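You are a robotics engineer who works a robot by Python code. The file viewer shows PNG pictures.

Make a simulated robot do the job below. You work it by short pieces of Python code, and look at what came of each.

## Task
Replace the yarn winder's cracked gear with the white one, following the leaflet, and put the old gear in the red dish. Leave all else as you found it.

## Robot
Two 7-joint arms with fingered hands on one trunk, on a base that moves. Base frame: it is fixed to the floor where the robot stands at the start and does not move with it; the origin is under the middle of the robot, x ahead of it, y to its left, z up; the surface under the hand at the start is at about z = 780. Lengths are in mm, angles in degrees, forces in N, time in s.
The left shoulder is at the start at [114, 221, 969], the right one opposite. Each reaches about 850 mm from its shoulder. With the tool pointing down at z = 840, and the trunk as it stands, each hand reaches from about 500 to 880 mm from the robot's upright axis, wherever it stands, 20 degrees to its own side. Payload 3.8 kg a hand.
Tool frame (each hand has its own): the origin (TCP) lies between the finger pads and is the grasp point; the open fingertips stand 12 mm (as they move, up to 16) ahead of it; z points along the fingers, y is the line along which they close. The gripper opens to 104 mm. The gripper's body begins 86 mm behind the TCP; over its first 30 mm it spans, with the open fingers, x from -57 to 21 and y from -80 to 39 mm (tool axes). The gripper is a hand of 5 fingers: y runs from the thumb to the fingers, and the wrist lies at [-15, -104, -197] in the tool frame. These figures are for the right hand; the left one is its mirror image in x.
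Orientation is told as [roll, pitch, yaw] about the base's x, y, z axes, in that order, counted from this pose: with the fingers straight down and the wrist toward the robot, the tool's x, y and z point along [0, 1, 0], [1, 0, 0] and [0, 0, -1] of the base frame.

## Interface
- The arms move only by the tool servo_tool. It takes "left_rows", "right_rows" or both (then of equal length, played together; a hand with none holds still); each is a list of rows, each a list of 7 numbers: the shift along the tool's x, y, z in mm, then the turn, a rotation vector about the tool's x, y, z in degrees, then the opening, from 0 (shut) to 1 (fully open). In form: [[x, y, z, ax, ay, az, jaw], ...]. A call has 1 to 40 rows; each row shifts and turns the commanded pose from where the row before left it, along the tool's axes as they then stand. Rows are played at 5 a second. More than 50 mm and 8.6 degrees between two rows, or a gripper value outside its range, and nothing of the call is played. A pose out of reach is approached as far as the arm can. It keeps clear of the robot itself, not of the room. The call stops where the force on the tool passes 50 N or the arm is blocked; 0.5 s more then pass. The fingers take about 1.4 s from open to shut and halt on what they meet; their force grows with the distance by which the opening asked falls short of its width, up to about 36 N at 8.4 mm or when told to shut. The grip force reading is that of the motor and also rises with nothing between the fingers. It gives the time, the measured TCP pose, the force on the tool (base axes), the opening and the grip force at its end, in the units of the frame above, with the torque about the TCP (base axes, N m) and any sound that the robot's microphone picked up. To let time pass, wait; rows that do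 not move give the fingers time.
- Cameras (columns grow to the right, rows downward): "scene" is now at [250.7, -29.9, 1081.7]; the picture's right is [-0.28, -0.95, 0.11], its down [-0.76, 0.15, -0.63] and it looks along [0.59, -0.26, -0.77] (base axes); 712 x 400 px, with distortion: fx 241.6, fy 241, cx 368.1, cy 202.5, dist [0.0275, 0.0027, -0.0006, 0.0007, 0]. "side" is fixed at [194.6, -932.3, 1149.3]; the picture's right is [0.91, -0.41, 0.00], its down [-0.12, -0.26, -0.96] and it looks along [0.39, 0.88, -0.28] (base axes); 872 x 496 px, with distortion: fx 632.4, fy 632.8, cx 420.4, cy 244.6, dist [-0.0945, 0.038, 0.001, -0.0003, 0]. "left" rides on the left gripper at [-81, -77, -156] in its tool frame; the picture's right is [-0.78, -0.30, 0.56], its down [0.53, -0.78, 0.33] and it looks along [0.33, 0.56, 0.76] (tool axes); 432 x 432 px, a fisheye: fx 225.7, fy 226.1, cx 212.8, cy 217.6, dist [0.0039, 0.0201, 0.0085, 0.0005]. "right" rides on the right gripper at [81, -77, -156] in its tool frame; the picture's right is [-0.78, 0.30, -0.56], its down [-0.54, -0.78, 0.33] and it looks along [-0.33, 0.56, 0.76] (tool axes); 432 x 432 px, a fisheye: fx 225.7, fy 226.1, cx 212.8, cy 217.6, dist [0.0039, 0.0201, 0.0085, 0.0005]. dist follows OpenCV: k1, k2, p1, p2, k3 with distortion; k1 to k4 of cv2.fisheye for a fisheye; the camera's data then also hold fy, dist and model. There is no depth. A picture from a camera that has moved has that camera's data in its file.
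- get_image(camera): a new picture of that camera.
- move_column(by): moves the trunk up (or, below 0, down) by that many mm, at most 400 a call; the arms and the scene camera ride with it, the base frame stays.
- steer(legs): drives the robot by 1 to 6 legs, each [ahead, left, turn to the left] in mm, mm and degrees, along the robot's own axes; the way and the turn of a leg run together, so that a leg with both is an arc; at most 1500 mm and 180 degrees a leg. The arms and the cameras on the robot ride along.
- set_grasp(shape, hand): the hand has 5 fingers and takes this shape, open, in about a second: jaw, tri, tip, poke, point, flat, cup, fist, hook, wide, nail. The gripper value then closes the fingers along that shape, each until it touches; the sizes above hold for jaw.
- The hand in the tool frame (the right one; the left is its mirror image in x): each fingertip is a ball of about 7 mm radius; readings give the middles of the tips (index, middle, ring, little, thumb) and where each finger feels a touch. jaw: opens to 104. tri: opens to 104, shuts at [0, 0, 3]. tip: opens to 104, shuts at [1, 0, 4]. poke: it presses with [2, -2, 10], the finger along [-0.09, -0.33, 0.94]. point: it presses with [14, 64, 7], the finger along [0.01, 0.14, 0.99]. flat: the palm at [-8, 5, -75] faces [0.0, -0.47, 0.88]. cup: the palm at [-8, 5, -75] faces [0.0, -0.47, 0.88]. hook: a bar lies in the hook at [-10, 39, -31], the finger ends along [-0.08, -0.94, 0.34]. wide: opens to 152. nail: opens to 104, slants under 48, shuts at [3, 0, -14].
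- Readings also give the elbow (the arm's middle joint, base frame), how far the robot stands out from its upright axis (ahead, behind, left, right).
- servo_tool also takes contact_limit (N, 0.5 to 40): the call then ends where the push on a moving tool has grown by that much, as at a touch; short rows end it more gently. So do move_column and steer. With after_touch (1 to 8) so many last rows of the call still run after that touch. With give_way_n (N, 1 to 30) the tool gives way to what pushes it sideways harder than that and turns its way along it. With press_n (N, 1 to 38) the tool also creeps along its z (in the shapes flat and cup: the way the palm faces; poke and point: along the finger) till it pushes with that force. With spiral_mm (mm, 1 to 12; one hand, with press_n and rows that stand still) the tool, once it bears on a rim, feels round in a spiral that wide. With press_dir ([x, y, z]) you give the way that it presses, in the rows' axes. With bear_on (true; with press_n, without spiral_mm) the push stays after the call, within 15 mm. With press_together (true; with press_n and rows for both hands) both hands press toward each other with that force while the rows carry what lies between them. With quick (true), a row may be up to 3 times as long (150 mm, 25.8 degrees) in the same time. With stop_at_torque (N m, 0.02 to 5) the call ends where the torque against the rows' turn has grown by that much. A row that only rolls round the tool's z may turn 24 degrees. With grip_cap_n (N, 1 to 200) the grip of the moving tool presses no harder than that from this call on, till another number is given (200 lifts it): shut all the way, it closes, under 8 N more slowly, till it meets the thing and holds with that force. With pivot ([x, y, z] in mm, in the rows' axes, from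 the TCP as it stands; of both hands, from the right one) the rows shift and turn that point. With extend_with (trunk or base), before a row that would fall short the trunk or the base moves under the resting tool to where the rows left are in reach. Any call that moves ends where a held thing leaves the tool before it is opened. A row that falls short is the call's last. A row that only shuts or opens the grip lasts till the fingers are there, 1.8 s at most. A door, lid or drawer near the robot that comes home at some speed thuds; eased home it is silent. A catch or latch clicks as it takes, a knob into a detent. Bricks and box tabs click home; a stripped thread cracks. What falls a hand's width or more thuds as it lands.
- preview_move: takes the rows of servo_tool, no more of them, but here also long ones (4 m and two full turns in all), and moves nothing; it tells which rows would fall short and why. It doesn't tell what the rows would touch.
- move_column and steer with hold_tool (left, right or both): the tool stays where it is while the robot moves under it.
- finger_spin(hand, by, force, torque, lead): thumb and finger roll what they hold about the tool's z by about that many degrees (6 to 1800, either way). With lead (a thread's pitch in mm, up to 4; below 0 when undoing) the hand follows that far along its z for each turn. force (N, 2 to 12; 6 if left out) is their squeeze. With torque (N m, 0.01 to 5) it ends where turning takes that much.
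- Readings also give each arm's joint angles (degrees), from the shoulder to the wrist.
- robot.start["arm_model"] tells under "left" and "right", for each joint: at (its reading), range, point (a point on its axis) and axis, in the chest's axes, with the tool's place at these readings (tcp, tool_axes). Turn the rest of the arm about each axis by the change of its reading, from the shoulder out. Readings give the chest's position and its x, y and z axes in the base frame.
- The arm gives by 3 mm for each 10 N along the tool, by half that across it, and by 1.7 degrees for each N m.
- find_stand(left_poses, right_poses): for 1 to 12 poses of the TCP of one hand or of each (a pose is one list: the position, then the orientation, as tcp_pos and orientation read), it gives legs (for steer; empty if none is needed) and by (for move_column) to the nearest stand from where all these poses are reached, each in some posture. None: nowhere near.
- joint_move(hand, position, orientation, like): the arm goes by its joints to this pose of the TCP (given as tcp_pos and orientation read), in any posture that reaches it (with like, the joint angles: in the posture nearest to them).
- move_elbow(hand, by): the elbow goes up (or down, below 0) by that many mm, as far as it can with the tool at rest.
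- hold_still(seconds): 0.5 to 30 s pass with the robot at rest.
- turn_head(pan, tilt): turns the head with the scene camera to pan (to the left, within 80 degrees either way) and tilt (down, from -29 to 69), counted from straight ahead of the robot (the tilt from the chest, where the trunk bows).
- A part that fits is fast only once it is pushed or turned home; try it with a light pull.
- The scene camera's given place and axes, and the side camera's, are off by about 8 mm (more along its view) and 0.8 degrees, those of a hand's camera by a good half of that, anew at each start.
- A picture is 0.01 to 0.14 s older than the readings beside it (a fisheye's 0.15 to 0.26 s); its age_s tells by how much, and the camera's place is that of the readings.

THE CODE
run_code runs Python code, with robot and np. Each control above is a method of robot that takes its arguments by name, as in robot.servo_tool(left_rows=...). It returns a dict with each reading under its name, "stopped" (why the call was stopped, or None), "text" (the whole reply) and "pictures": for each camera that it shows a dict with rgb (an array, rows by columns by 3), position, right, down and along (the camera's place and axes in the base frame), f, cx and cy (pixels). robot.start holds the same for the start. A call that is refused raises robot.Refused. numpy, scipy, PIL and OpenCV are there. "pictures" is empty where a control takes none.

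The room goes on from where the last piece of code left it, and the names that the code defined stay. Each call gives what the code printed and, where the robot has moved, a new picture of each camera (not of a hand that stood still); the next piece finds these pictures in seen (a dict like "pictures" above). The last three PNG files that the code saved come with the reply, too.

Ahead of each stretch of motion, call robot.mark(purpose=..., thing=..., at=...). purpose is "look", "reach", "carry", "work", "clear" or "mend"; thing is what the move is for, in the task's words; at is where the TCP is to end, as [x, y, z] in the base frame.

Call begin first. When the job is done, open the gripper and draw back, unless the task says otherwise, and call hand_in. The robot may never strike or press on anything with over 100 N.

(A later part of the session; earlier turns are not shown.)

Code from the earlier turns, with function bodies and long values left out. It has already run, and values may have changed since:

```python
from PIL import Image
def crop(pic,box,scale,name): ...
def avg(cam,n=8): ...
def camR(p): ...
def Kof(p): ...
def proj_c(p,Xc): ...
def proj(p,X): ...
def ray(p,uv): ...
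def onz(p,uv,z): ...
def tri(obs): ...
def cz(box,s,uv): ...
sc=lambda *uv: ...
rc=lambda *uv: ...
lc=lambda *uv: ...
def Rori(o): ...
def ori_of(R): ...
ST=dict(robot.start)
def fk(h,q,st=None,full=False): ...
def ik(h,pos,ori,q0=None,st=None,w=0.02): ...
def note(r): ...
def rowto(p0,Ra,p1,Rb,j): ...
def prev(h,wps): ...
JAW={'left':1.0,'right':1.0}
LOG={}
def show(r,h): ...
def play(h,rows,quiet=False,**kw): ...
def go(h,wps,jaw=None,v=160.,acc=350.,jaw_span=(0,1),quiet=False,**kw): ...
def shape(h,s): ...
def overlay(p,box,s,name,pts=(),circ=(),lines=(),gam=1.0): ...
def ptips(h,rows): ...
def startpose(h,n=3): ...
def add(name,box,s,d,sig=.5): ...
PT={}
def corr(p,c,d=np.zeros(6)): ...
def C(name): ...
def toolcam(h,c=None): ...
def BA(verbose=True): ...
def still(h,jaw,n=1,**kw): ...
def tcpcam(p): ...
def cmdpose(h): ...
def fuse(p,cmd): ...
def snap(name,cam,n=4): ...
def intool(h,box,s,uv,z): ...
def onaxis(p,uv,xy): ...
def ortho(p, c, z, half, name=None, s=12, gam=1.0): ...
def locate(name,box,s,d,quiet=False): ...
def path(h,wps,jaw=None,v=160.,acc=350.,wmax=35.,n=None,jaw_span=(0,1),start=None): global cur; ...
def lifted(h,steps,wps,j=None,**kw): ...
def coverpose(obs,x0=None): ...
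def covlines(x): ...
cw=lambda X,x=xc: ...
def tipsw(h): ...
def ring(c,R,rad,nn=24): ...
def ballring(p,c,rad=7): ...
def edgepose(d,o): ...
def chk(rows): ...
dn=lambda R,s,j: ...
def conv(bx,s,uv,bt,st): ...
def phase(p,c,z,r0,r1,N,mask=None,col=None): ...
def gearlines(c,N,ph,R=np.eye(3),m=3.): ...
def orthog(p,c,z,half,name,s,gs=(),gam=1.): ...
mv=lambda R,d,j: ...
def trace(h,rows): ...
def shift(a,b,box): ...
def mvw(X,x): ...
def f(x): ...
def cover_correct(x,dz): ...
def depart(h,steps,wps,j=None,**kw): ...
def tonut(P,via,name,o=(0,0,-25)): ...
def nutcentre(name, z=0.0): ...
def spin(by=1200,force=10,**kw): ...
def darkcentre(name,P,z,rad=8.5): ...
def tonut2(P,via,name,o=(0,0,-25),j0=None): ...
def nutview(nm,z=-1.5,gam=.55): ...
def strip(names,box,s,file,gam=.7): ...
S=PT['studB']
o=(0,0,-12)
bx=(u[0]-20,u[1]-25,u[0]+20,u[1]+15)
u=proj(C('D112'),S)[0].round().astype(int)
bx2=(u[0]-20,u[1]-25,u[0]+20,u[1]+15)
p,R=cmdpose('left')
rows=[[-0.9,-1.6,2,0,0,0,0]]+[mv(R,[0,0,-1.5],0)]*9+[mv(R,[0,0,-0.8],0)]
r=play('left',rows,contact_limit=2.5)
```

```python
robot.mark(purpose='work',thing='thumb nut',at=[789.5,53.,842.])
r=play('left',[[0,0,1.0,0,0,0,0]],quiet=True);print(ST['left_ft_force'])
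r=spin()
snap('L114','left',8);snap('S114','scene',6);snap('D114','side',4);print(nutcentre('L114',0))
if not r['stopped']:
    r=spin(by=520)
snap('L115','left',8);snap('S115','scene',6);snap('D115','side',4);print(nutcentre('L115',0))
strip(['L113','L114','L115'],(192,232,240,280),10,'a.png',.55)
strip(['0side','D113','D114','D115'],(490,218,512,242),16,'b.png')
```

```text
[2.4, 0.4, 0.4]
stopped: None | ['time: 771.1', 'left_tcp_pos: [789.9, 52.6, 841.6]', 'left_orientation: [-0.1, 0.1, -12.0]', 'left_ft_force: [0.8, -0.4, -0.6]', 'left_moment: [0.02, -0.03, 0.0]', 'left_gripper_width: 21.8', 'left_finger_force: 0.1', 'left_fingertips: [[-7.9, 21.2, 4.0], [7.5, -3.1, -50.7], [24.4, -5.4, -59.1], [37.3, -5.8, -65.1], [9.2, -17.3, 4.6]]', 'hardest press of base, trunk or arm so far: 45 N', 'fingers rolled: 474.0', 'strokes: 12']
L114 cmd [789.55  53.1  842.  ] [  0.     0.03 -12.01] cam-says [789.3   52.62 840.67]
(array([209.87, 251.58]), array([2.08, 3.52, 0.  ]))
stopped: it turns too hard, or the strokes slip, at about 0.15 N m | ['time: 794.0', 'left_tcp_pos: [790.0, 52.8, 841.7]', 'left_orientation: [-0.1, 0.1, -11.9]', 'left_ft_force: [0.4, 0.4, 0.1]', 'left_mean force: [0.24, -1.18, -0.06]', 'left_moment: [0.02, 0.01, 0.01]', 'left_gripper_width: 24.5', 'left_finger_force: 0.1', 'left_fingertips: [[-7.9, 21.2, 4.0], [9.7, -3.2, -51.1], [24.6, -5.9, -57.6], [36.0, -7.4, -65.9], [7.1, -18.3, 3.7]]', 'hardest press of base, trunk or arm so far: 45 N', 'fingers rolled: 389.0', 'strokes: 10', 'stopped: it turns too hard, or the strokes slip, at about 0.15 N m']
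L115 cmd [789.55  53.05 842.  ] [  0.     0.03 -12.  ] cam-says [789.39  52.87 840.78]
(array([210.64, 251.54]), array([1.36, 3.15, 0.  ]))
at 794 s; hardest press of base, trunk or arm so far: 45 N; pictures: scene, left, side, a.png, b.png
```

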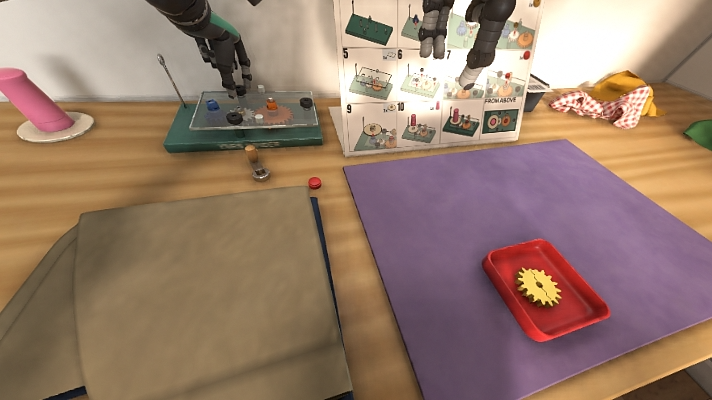

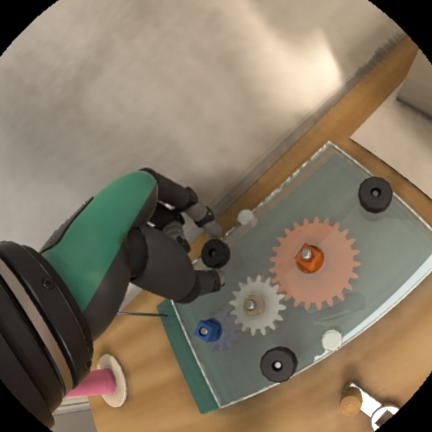

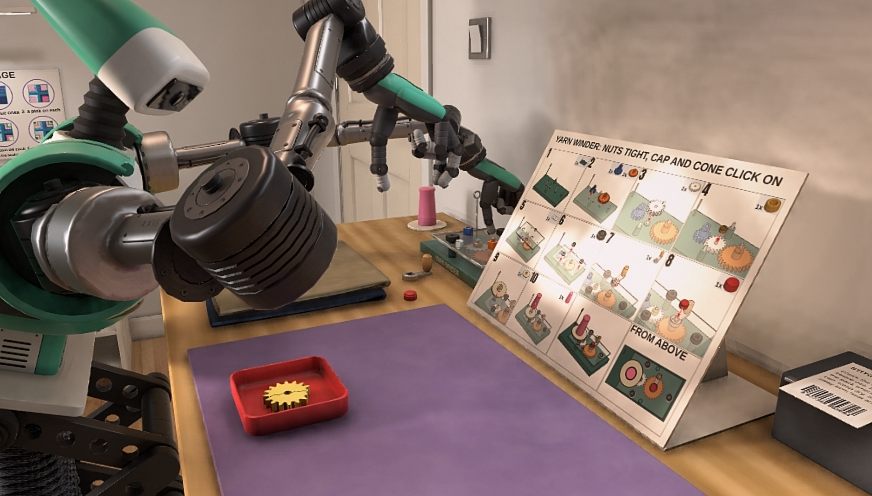

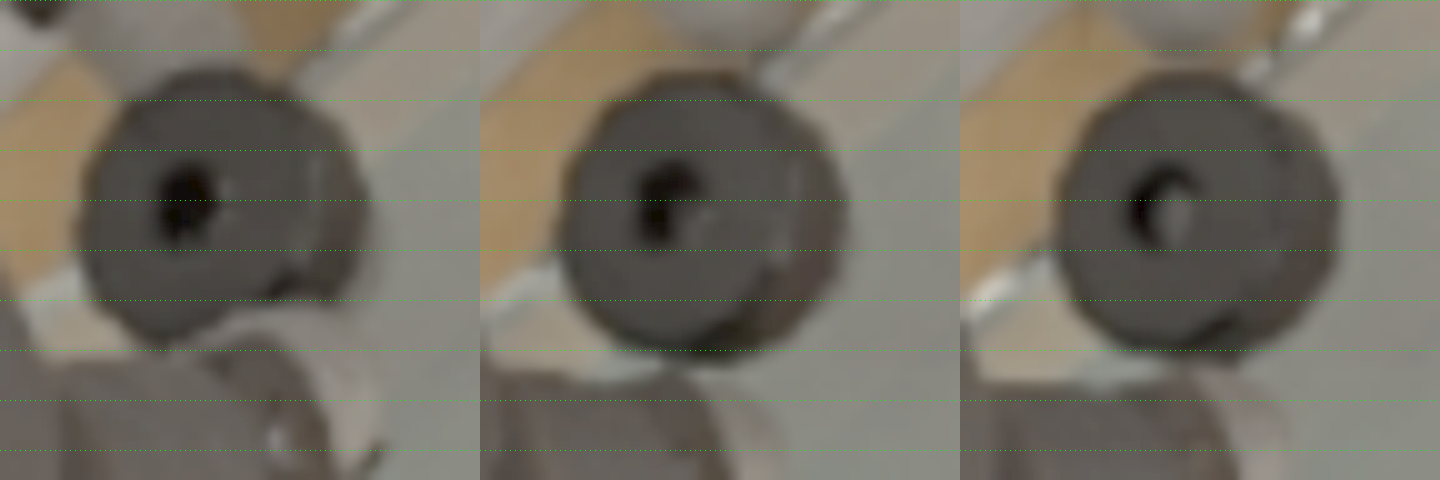

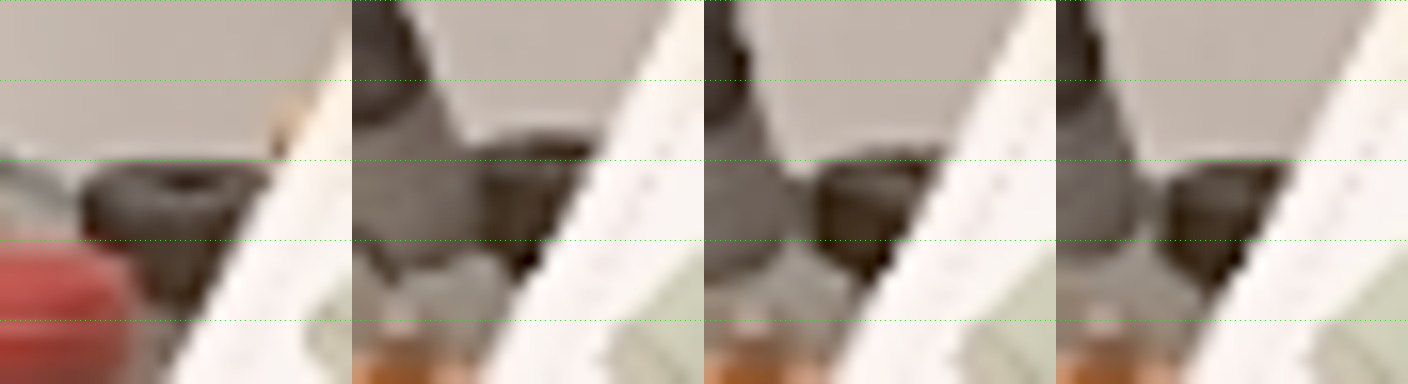

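```python
crop(LOG['L115'],(285,235,335,285),16,'a.png')
crop(LOG['L115'],(185,308,235,358),16,'b.png')
crop(LOG['L107'],(300,360,400,425),11,'c.png')
```

```text
at 794 s; hardest press of base, trunk or arm so far: 45 N; pictures: a.png, b.png, c.png
```

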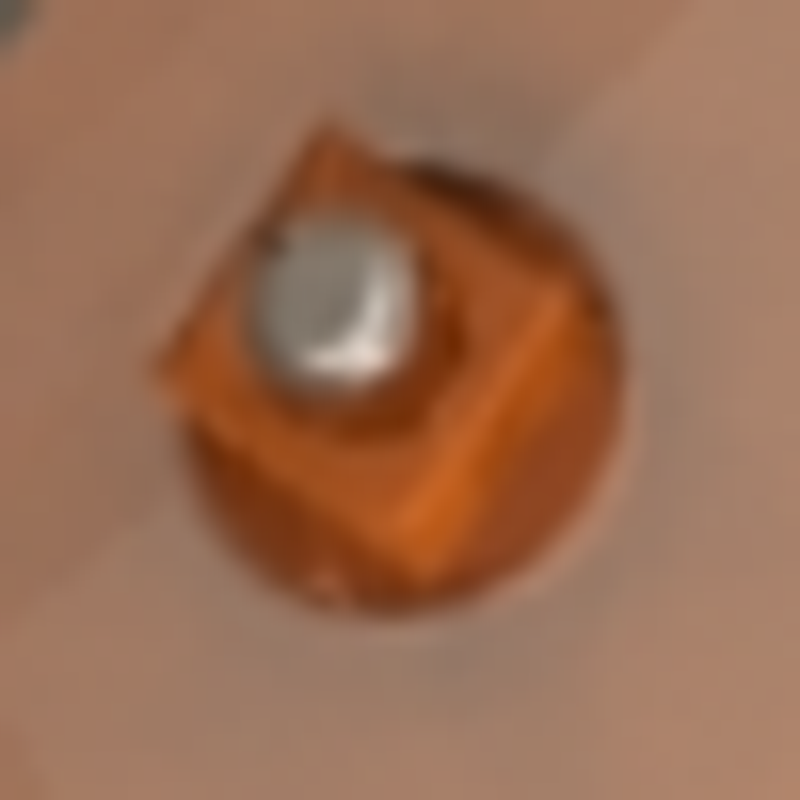

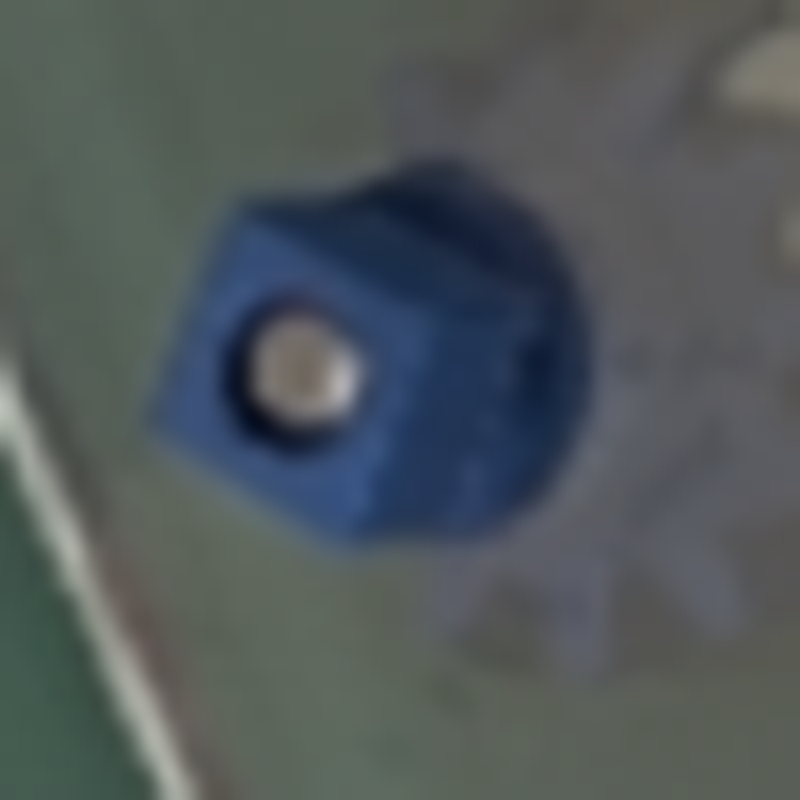

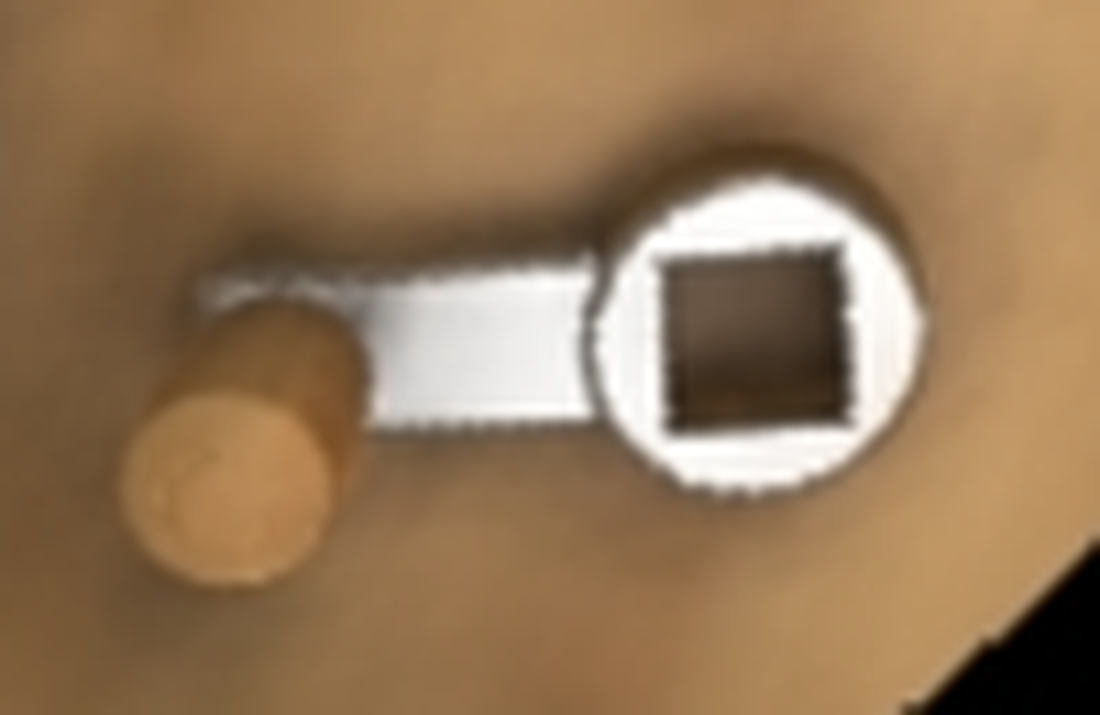

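```python
def sq(name,box,s,uvs,z):
    P=np.array([onz(C(name),cz(box,s,u),z) for u in uvs]);c=P.mean(0)
    a=np.degrees(np.angle(np.mean([np.exp(4j*np.arctan2(*(P[(i+1)%4]-P[i])[1::-1])) for i in range(4)])))/4
    print(name,'centre',c,'side',np.array([np.linalg.norm(P[(i+1)%4]-P[i]) for i in range(4)]),'angle',round(a,1));return c,a
sq('L115',(285,235,335,285),16,[(328,115),(572,283),(395,540),(148,370)],839.5)
print('pin',onz(C('L115'),cz((285,235,335,285),16,(333,303)),845.6))
sq('L115',(185,308,235,358),16,[(238,198),(440,320),(350,555),(143,430)],840)
bq=(300,360,400,425)
sq('L107',bq,11,[(660,260),(845,243),(852,424),(670,438)],789)
print('handle',onz(C('L107'),cz(bq,11,(228,488)),812), 'arm edges',[onz(C('L107'),cz(bq,11,u),787) for u in [(380,290),(590,264),(375,428),(590,418)]])
# crank and cap from several views
W=np.hstack([ortho(C(k),(605,30),789,42,None,5.5) for k in ['L100','L104','L107']]);Image.fromarray(W).save('a.png')
W=np.hstack([ortho(C(k),(550,-55),791,25,None,7) for k in ['L100','L104','L106','S115']]);Image.fromarray(W).save('b.png')
W=np.hstack([ortho(C(k),(737,-4),839.5,20,None,9) for k in ['L104','L107','L112','L115']]);Image.fromarray(W).save('c.png')
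```

```text
L115 centre [737.64  -4.72 839.5 ] side [13.66 13.31 13.81 13.79] angle 13.9
pin [737.53  -4.55 845.6 ]
L115 centre [741.43  97.13 840.  ] side [13.9  13.69 14.41 14.23] angle 33.1
L107 centre [590.96  27.9  789.  ] side [14.79 15.29 14.45 15.41] angle 16.2
handle [629.2   39.83 812.  ] arm edges [array([622.01,  30.35, 787.  ]), array([605.62,  24.56, 787.  ]), array([619.22,  42.5 , 787.  ]), array([602.22,  37.63, 787.  ])]
at 794 s; hardest press of base, trunk or arm so far: 45 N; pictures: a.png, b.png, c.png
```

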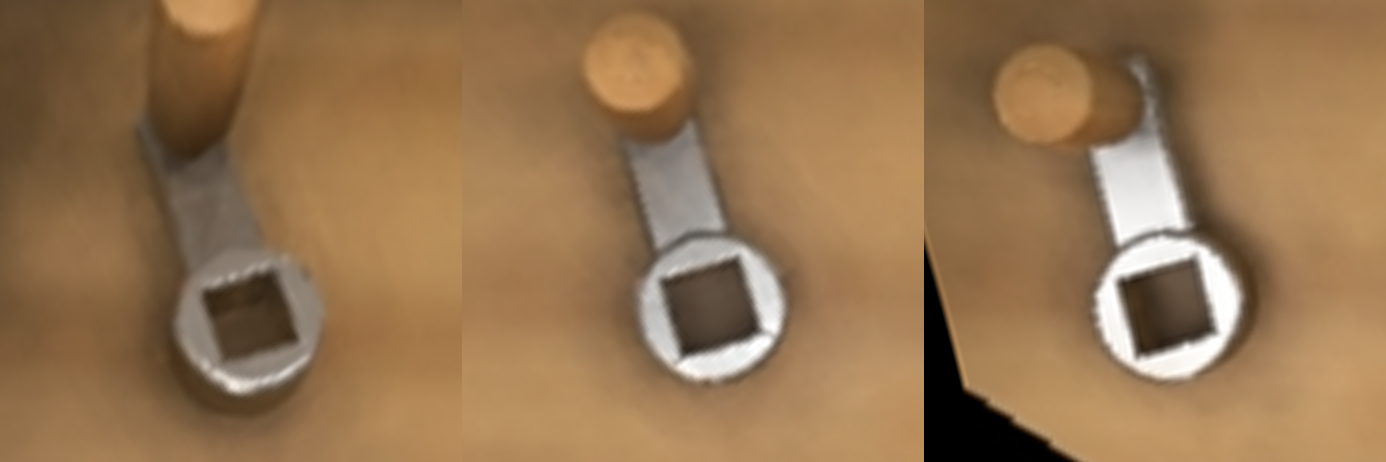

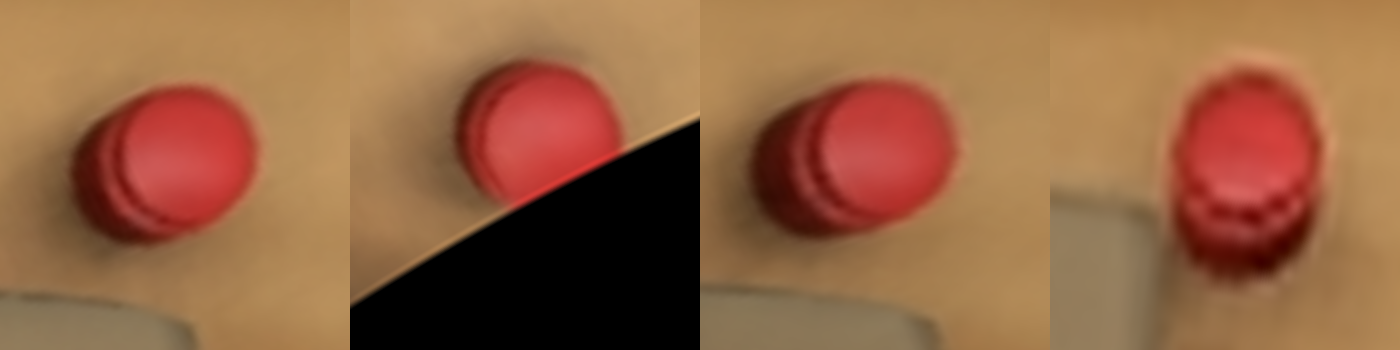

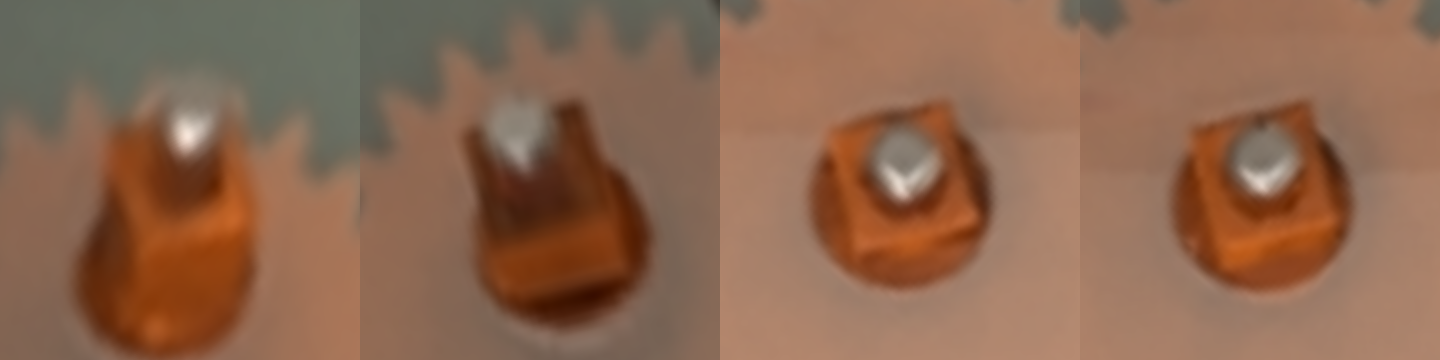

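```python
JAW['left']=0.24
for yaw in (-62,-70,-77):
    print(yaw);prev('left',[((700,40,885),(0,0,-35)),((592,27,855),(0,0,-60)),((590.5,27.5,793),(0,0,-60)),((600,25,870),(0,0,-60)),((737.3,-4.2,875),(0,0,-62)),((737.3,-4.2,841),(0,0,-62)),((737.3,-4.2,841),(0,0,yaw-.1))])
for k in ['L14','L15','L16','L17','L18','L19','L20','L21']:
    p=LOG[k];print(k,p['st']['time'],p['cmd'][0],ori_of(p['cmd'][1]),p['st']['left_gripper_width'],p['st']['left_shape'],p['st']['left_fingertips'])
```

```text
-62
-70
-77
L14 33.8 [735.8  -3.  880.3] [  0.   0. -55.] 39.9 tri [[-9.1, 28.4, 3.2], [8.7, 26.6, 3.8], [25.0, -7.8, -56.5], [36.5, -8.0, -62.0], [0.6, -27.8, 2.2]]
L15 35.3 [735.1  -3.3 841. ] [  0.   0. -60.] 37.6 tri [[-9.8, 25.4, 4.0], [8.4, 25.7, 4.1], [25.0, -7.8, -56.5], [36.5, -8.0, -62.0], [-0.3, -26.9, 3.0]]
L16 36.8 [735.2  -3.2 841. ] [  0.   0. -60.] 21.3 tri [[-7.6, 16.7, 3.8], [9.1, 17.5, 3.8], [25.3, -7.2, -59.6], [35.6, -8.0, -65.1], [-0.3, -18.7, 2.7]]
L17 38.9 [735.1  -3.1 869. ] [ -0.    -0.01 -60.  ] 20.2 tri [[-9.6, 16.4, 3.2], [7.6, 16.6, 4.2], [25.0, -4.0, -64.4], [37.1, -6.5, -69.9], [0.3, -18.5, 2.9]]
L18 43.0 [590.  28. 793.] [  0.   0. -60.] 20.3 tri [[-9.6, 16.4, 3.2], [9.1, 17.3, 3.6], [25.0, -4.0, -64.4], [37.1, -6.5, -69.9], [-1.1, -18.2, 3.2]]
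L19 44.9 [590.  28. 793.] [ -0.    -0.01 -60.  ] 37.9 tri [[-8.9, 25.5, 4.7], [8.7, 26.6, 3.4], [24.3, -6.4, -55.9], [35.7, -8.1, -61.2], [0.4, -28.2, 2.6]]
L20 48.0 [686.    57.95 880.  ] [ -0.01  -0.01 -24.99] 90.8 tip [[0.5, 57.5, 2.6], [9.7, -3.9, -41.6], [24.3, -6.4, -55.9], [37.5, -9.1, -61.0], [0.0, -58.5, 2.6]]
L21 64.1 [685.55  58.2  843.  ] [ -0.    -0.01 -25.  ] 36.8 tip [[-0.3, 23.1, 4.3], [8.8, -3.3, -47.3], [24.9, -6.8, -55.3], [36.6, -7.3, -61.7], [0.0, -27.2, 3.3]]
at 794 s; hardest press of base, trunk or arm so far: 45 N; pictures: scene, side
```

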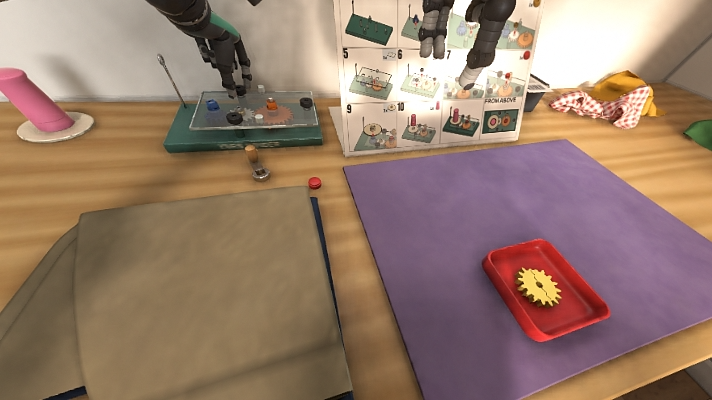

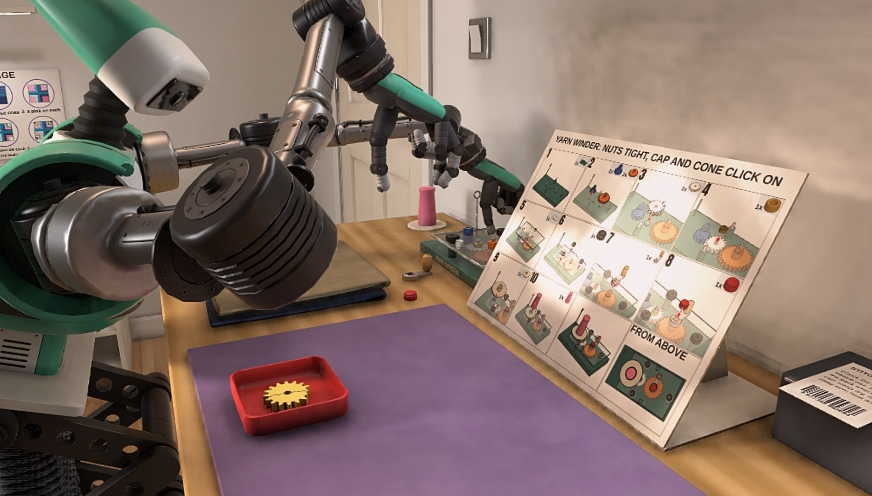

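```python
for yaw in (-62,-77):
    print(yaw,prev('left',[((700,40,885),(0,0,-35)),((592,27,855),(0,0,-60)),((590.5,27.5,793),(0,0,-60)),((600,25,870),(0,0,-60)),((737.3,-4.2,875),(0,0,-62)),((737.3,-4.2,841),(0,0,-62)),((737.3,-4.2,841),(0,0,yaw-.1))])[:900])
W=[np.array(Image.fromarray(LOG[k]['rgb']).crop((150,200,270,310)).resize((480,440),Image.BICUBIC)) for k in ['L15','L16','L17','L18','L19','L14']]
Image.fromarray(np.vstack([np.hstack(W[:3]),np.hstack(W[3:])])).save('a.png')
strip(['D17','D18'],(395,205,505,290),6.5,'b.png',.8)
```

```text
-62 every row is in reach
left fingertips at the last pose, as now bent (base frame): [[740.0, -26.0, 837.0], [744.0, 3.0, 892.0], [757.0, 13.0, 899.0], [766.0, 19.0, 907.0], [736.0, 16.0, 838.0]]
-77 left hand would fall short: row 7 (row 7: the arm is stretched; short by 1.0 mm and 5.0 degrees; the last pose is in reach with the trunk moved by -50.0 mm; with extend_with the robot looks for a place from which the rows are in reach)
left fingertips at the last pose, as now bent (base frame): [[734.0, -26.0, 837.0], [745.0, 1.0, 892.0], [760.0, 7.0, 899.0], [771.0, 11.0, 907.0], [741.0, 16.0, 838.0]]
at 794 s; hardest press of base, trunk or arm so far: 45 N; pictures: scene, side, a.png, b.png
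```

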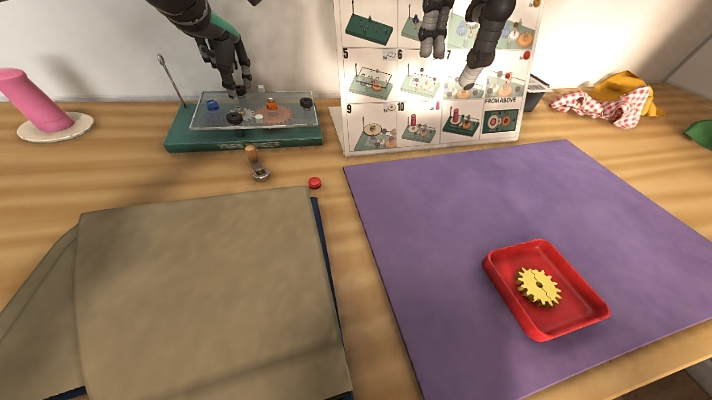

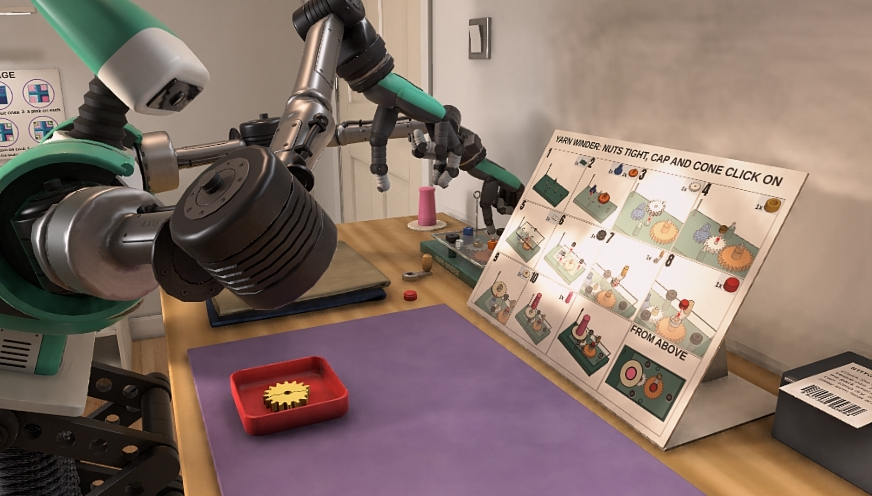

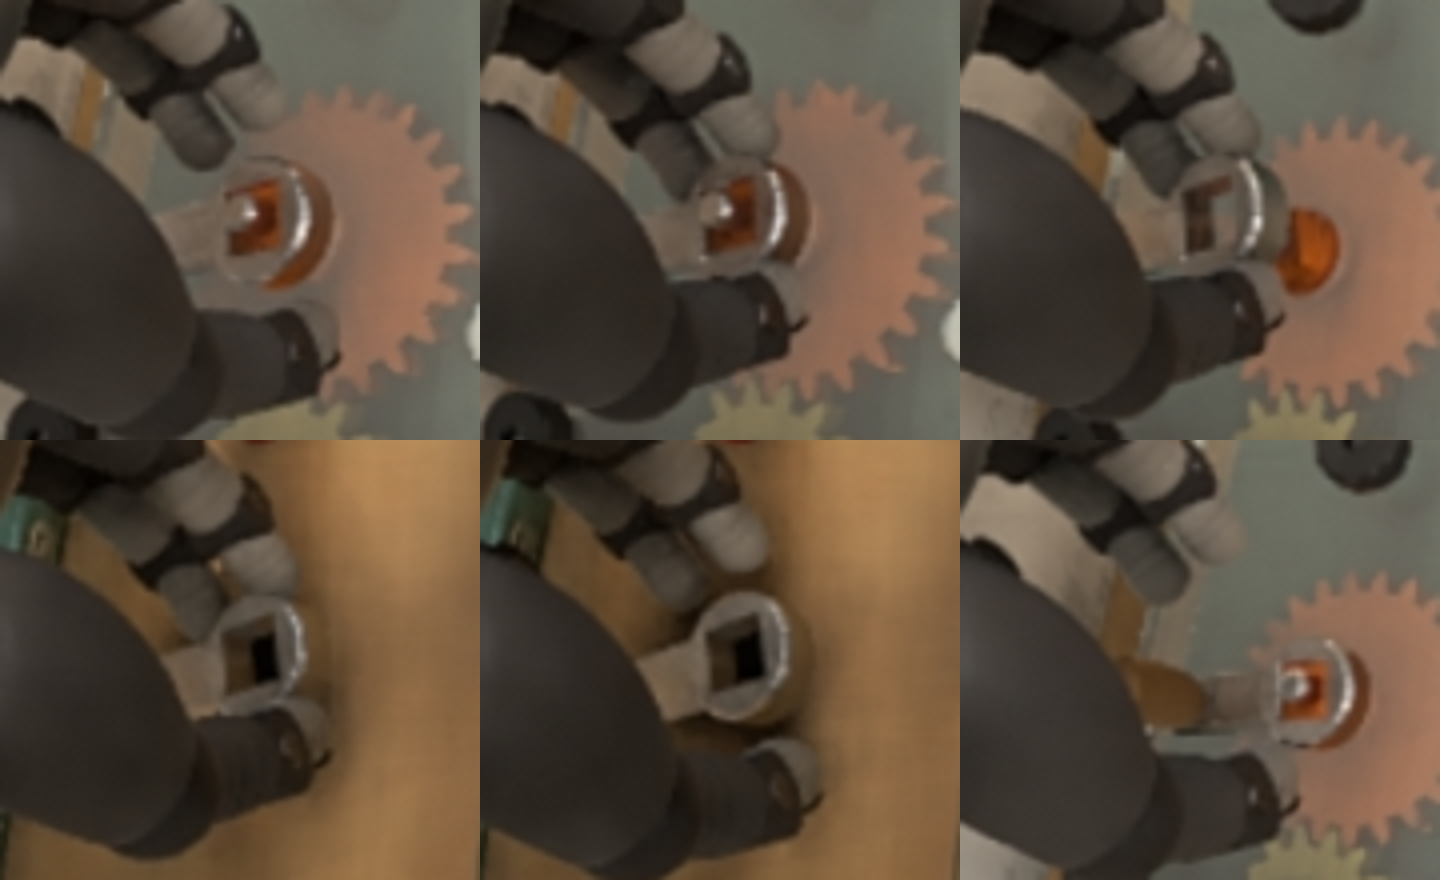

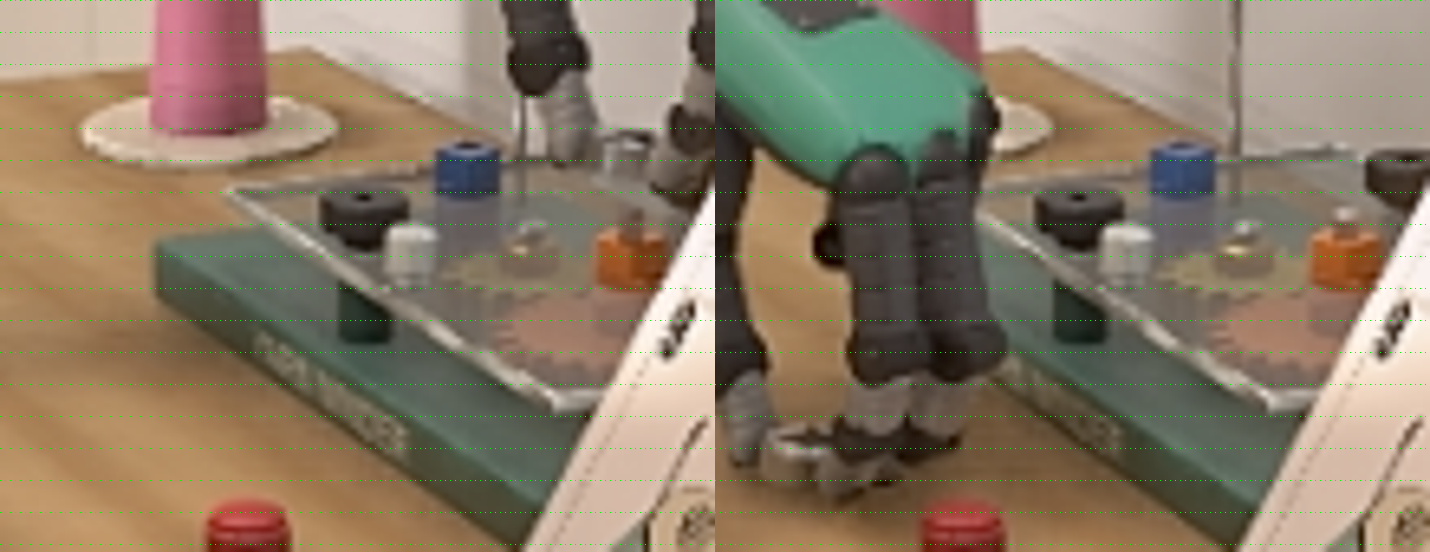

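```python
JAW['left']=0.24
robot.mark(purpose='reach',thing='crank',at=[590.5,27.5,793.])
still('left',0.36,1,quiet=True);assert ST['left_gripper_width']>31,ST['left_gripper_width']
o=(0,0,-60)
r=depart('left',[4,8,10],[((770,52,877),(0,0,-17)),((660,36,876),(0,0,-45)),((592,27.5,846),o)],j=0.36,jaw=0.6,v=170,acc=330,jaw_span=(0.4,1))
p,R=cmdpose('left');assert np.linalg.norm(p-[592,27.5,846])<3
shape('left','tri')
snap('L116','left',6)
W=ortho(C('L116'),(595,28),790.5,30,'a.png',14)
crop(LOG['L116'],(100,130,340,370),4,'b.png')
```

```text
stopped: None | t 802.5
left pos [592.1, 26.3, 845.5] ori [-0.2, -0.1, -59.9] F [0.1, -0.6, 0.7] M [0.01, -0.01, 0.02] w 65.8 ff 0.1
  tips [[0.0, 38.1, 3.7], [9.3, -4.3, -47.1], [25.0, -7.2, -55.6], [35.4, -8.3, -62.0], [-0.4, -39.2, 4.1]] q [109.7, 38.7, -77.9, 96.5, 92.0, -64.3, -2.4]
  > left joints allow a turn about the tool's z of: [90.0, -180.0]
  > hardest press of base, trunk or arm so far: 45 N
stopped: None | t 803.4
left pos [592.1, 26.2, 845.6] ori [-0.2, 0.0, -60.0] F [-0.2, -0.1, -0.2] M [-0.05, 0.03, 0.03] w 95.1 ff 0.0
  tips [[-7.8, 58.5, 2.8], [9.4, 53.8, 4.9], [25.0, -7.2, -55.6], [35.4, -8.3, -62.0], [0.3, -59.6, 2.2]] q [109.7, 38.7, -77.9, 96.5, 92.0, -64.4, -2.4]
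  > hardest press of base, trunk or arm so far: 45 N
L116 cmd [592.1  27.5 846. ] [ -0.    -0.01 -59.98] cam-says [592.73  26.53 845.22]
at 804 s; hardest press of base, trunk or arm so far: 45 N; pictures: scene, left, side, a.png, b.png
```

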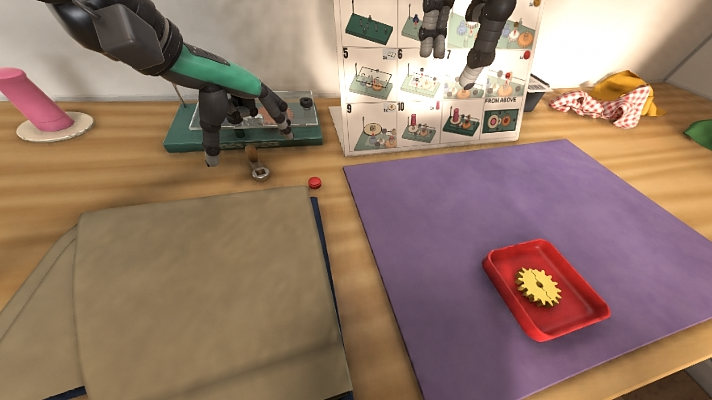

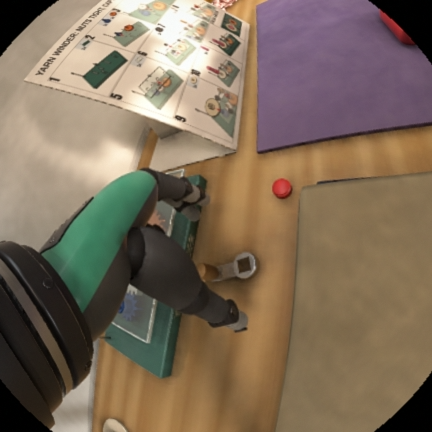

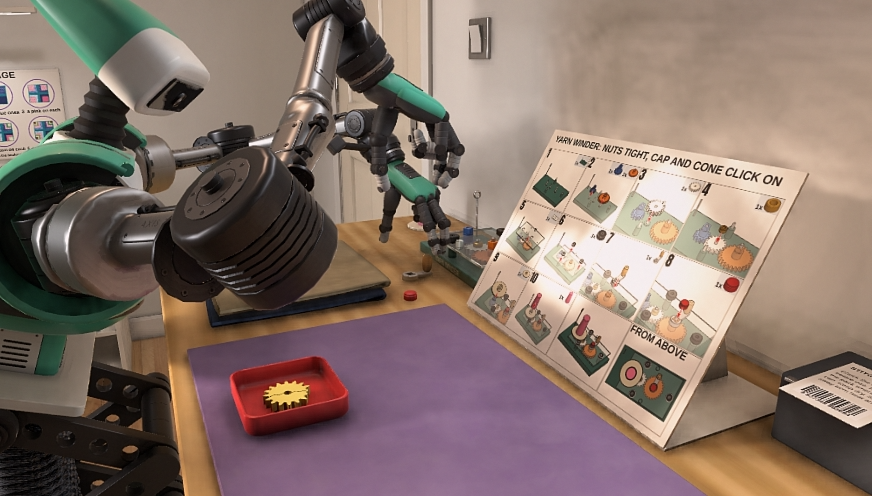

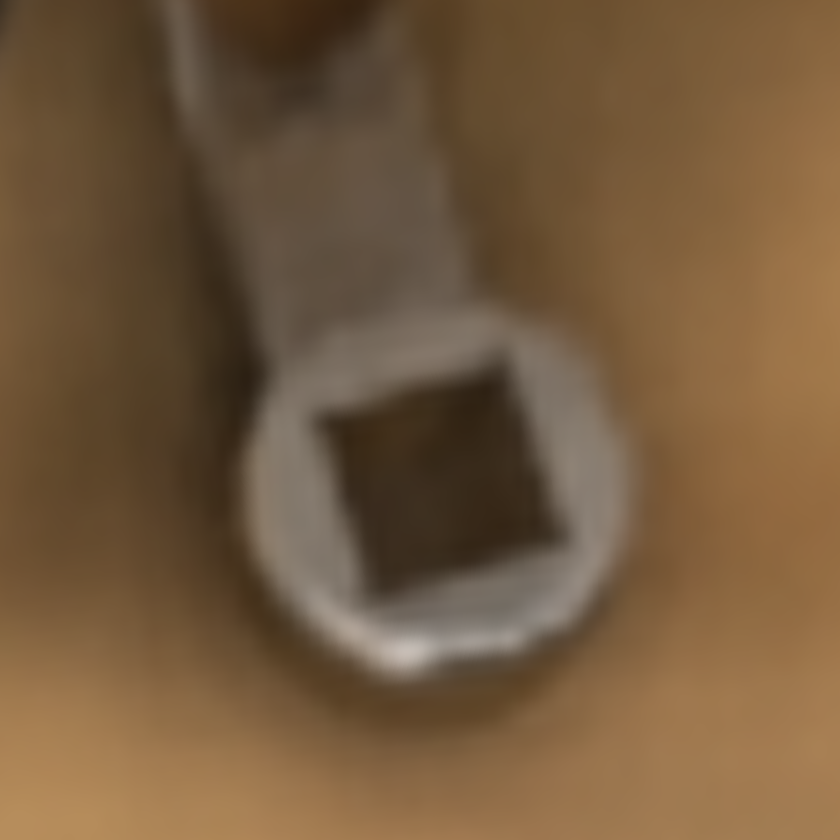

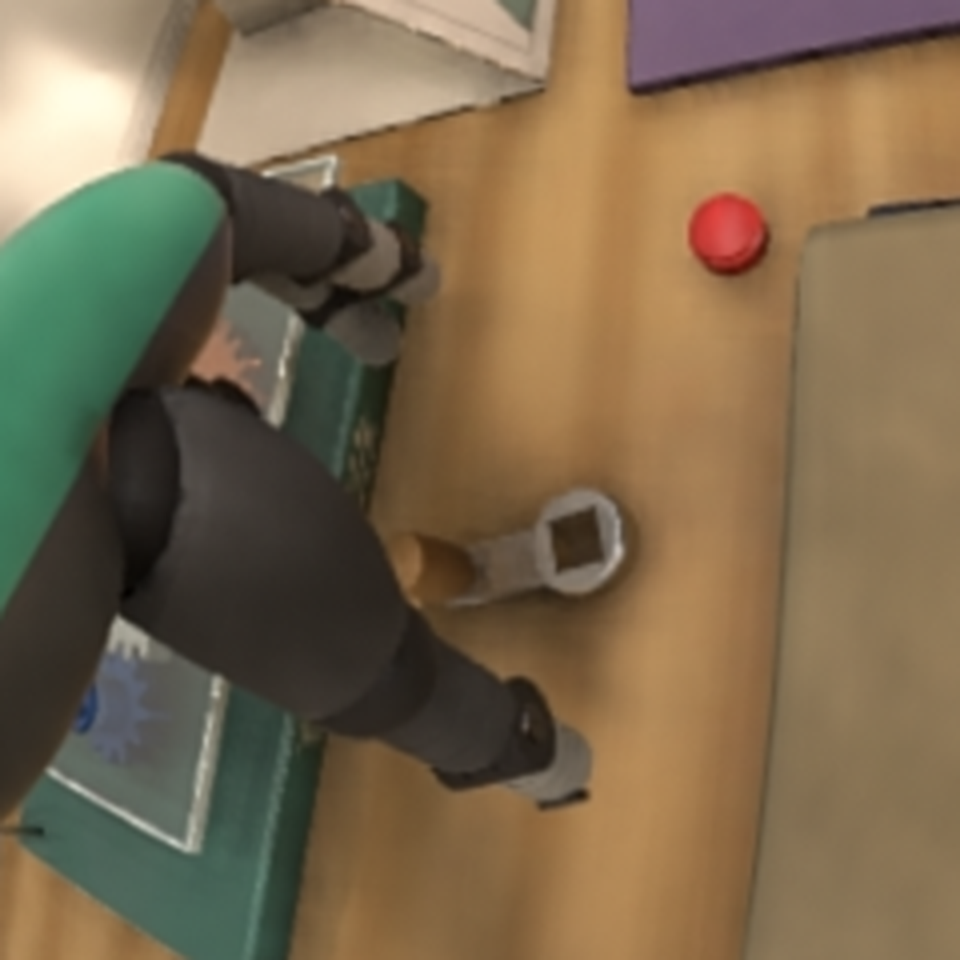

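```python
o=(0,0,-60)
r=go('left',[((590.6,26.9,808),o)],jaw=0.38,v=45,quiet=True);assert not r['stopped']
r=play('left',path('left',[((590.6,26.9,793),o)],v=24)+[[0,0,0,0,0,0,.38]],contact_limit=3)
snap('L117','left',6)
strip(['L19','L117'],(175,215,255,295),9,'a.png',.7)
```

```text
stopped: None | t 806.3
left pos [589.7, 28.3, 792.9] ori [-0.3, 0.0, -60.0] F [0.9, 0.4, 0.1] M [0.01, -0.05, -0.01] w 39.7 ff 0.0
  tips [[-9.0, 26.8, 4.6], [9.3, 27.1, 4.6], [24.8, -7.6, -55.6], [35.4, -8.3, -62.0], [-0.5, -26.8, 3.2]] q [104.4, 40.0, -79.8, 98.4, 87.6, -59.7, -2.5]
  > left joints allow a turn about the tool's z of: [110.0, -200.0]
  > hardest press of base, trunk or arm so far: 45 N
L117 cmd [590.5  27.  793. ] [ -0.    -0.01 -59.99] cam-says [589.31  27.97 792.46]
at 806 s; hardest press of base, trunk or arm so far: 45 N; pictures: scene, left, side, a.png
```

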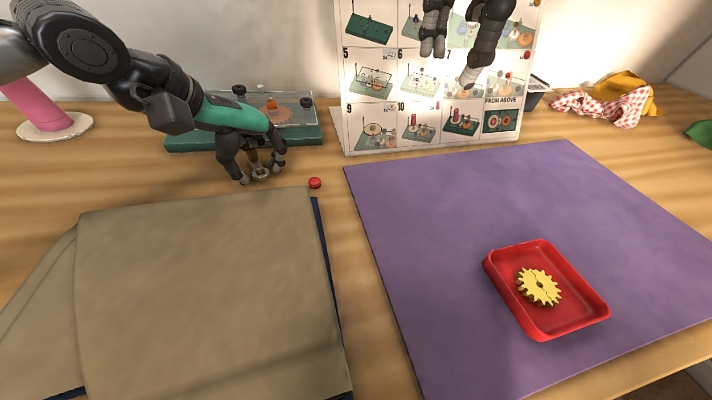

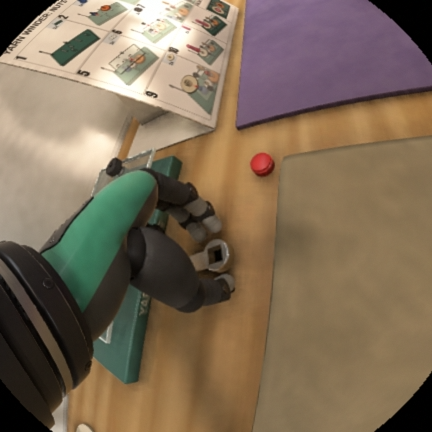

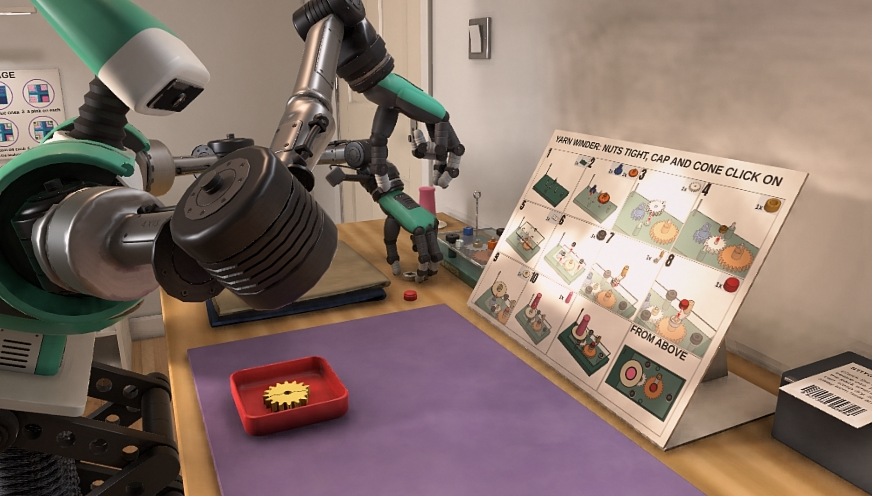

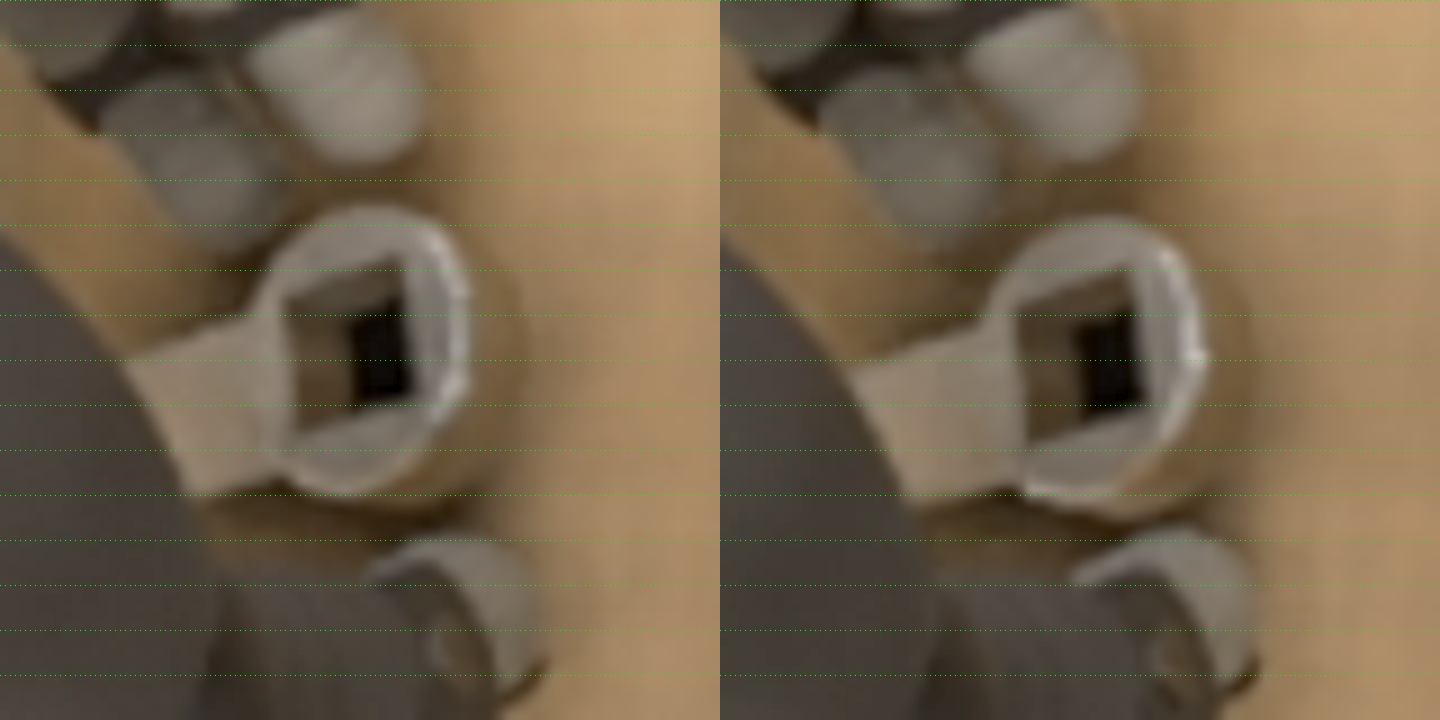

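```python
r=play('left',[[-0.5,-1.2,0,0,0,0,.36],[0,0,0,0,0,0,0]],grip_cap_n=14)
assert 17<ST['left_gripper_width']<28 and ST['left_finger_force']>9
robot.mark(purpose='carry',thing='crank',at=[737.2,-4.1,841.])
o=(0,0,-62)
r=depart('left',[3,7],[((598,26,852),(0,0,-60)),((660,12,880),(0,0,-61)),((728,-3,878),o),((737.2,-4.1,863),o)],j=0,v=150,acc=280)
still('left',0,2,quiet=True)
snap('L118','left',8);snap('S118','scene',6);snap('D118','side',4)
strip(['L17','L118'],(180,220,260,300),9,'a.png',.7)
crop(LOG['S118'],(245,70,295,120),18,'b.png');crop(LOG['D118'],(465,205,515,255),18,'c.png')
```

```text
stopped: None | t 807.8
left pos [588.9, 28.0, 793.2] ori [-0.2, 0.0, -60.0] F [-0.1, -0.5, -0.1] M [0.0, 0.0, 0.01] w 21.6 ff 12.6
  tips [[-8.5, 16.1, 3.7], [9.2, 17.9, 3.1], [24.9, -7.8, -58.0], [35.3, -8.3, -63.0], [-0.5, -18.9, 3.1]] q [104.3, 40.1, -79.8, 98.6, 87.5, -59.6, -2.4]
  > left_touch: [[-7.1, 12.4, 5.3], [8.4, 12.4, 3.1], -, -, [-1.1, -13.8, 3.4]]
  > left joints allow a turn about the tool's z of: [110.0, -200.0]
  > hardest press of base, trunk or arm so far: 45 N
stopped: None | t 810.6
left pos [738.0, -3.9, 862.5] ori [-0.2, -0.1, -62.1] F [0.7, -0.2, 0.1] M [-0.02, 0.0, -0.01] w 20.5 ff 14.4
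  tips [[-8.8, 15.2, 3.5], [7.7, 16.5, 3.3], [25.9, -3.9, -65.6], [37.2, -5.8, -69.7], [-0.7, -18.5, 3.1]] q [113.6, 5.4, -73.9, 34.0, 99.1, -70.8, -35.8]
  > left_touch: [[-7.1, 11.7, 4.3], [7.0, 12.7, 4.4], -, -, [-1.5, -14.1, 3.0]]
  > left joints allow a turn about the tool's z of: [0.0, -100.0]
  > hardest press of base, trunk or arm so far: 45 N
L118 cmd [737.15  -4.05 863.  ] [  0.01  -0.01 -61.99] cam-says [738.23  -3.97 861.89]
at 811 s; hardest press of base, trunk or arm so far: 45 N; pictures: scene, left, side, a.png, b.png, c.png
```

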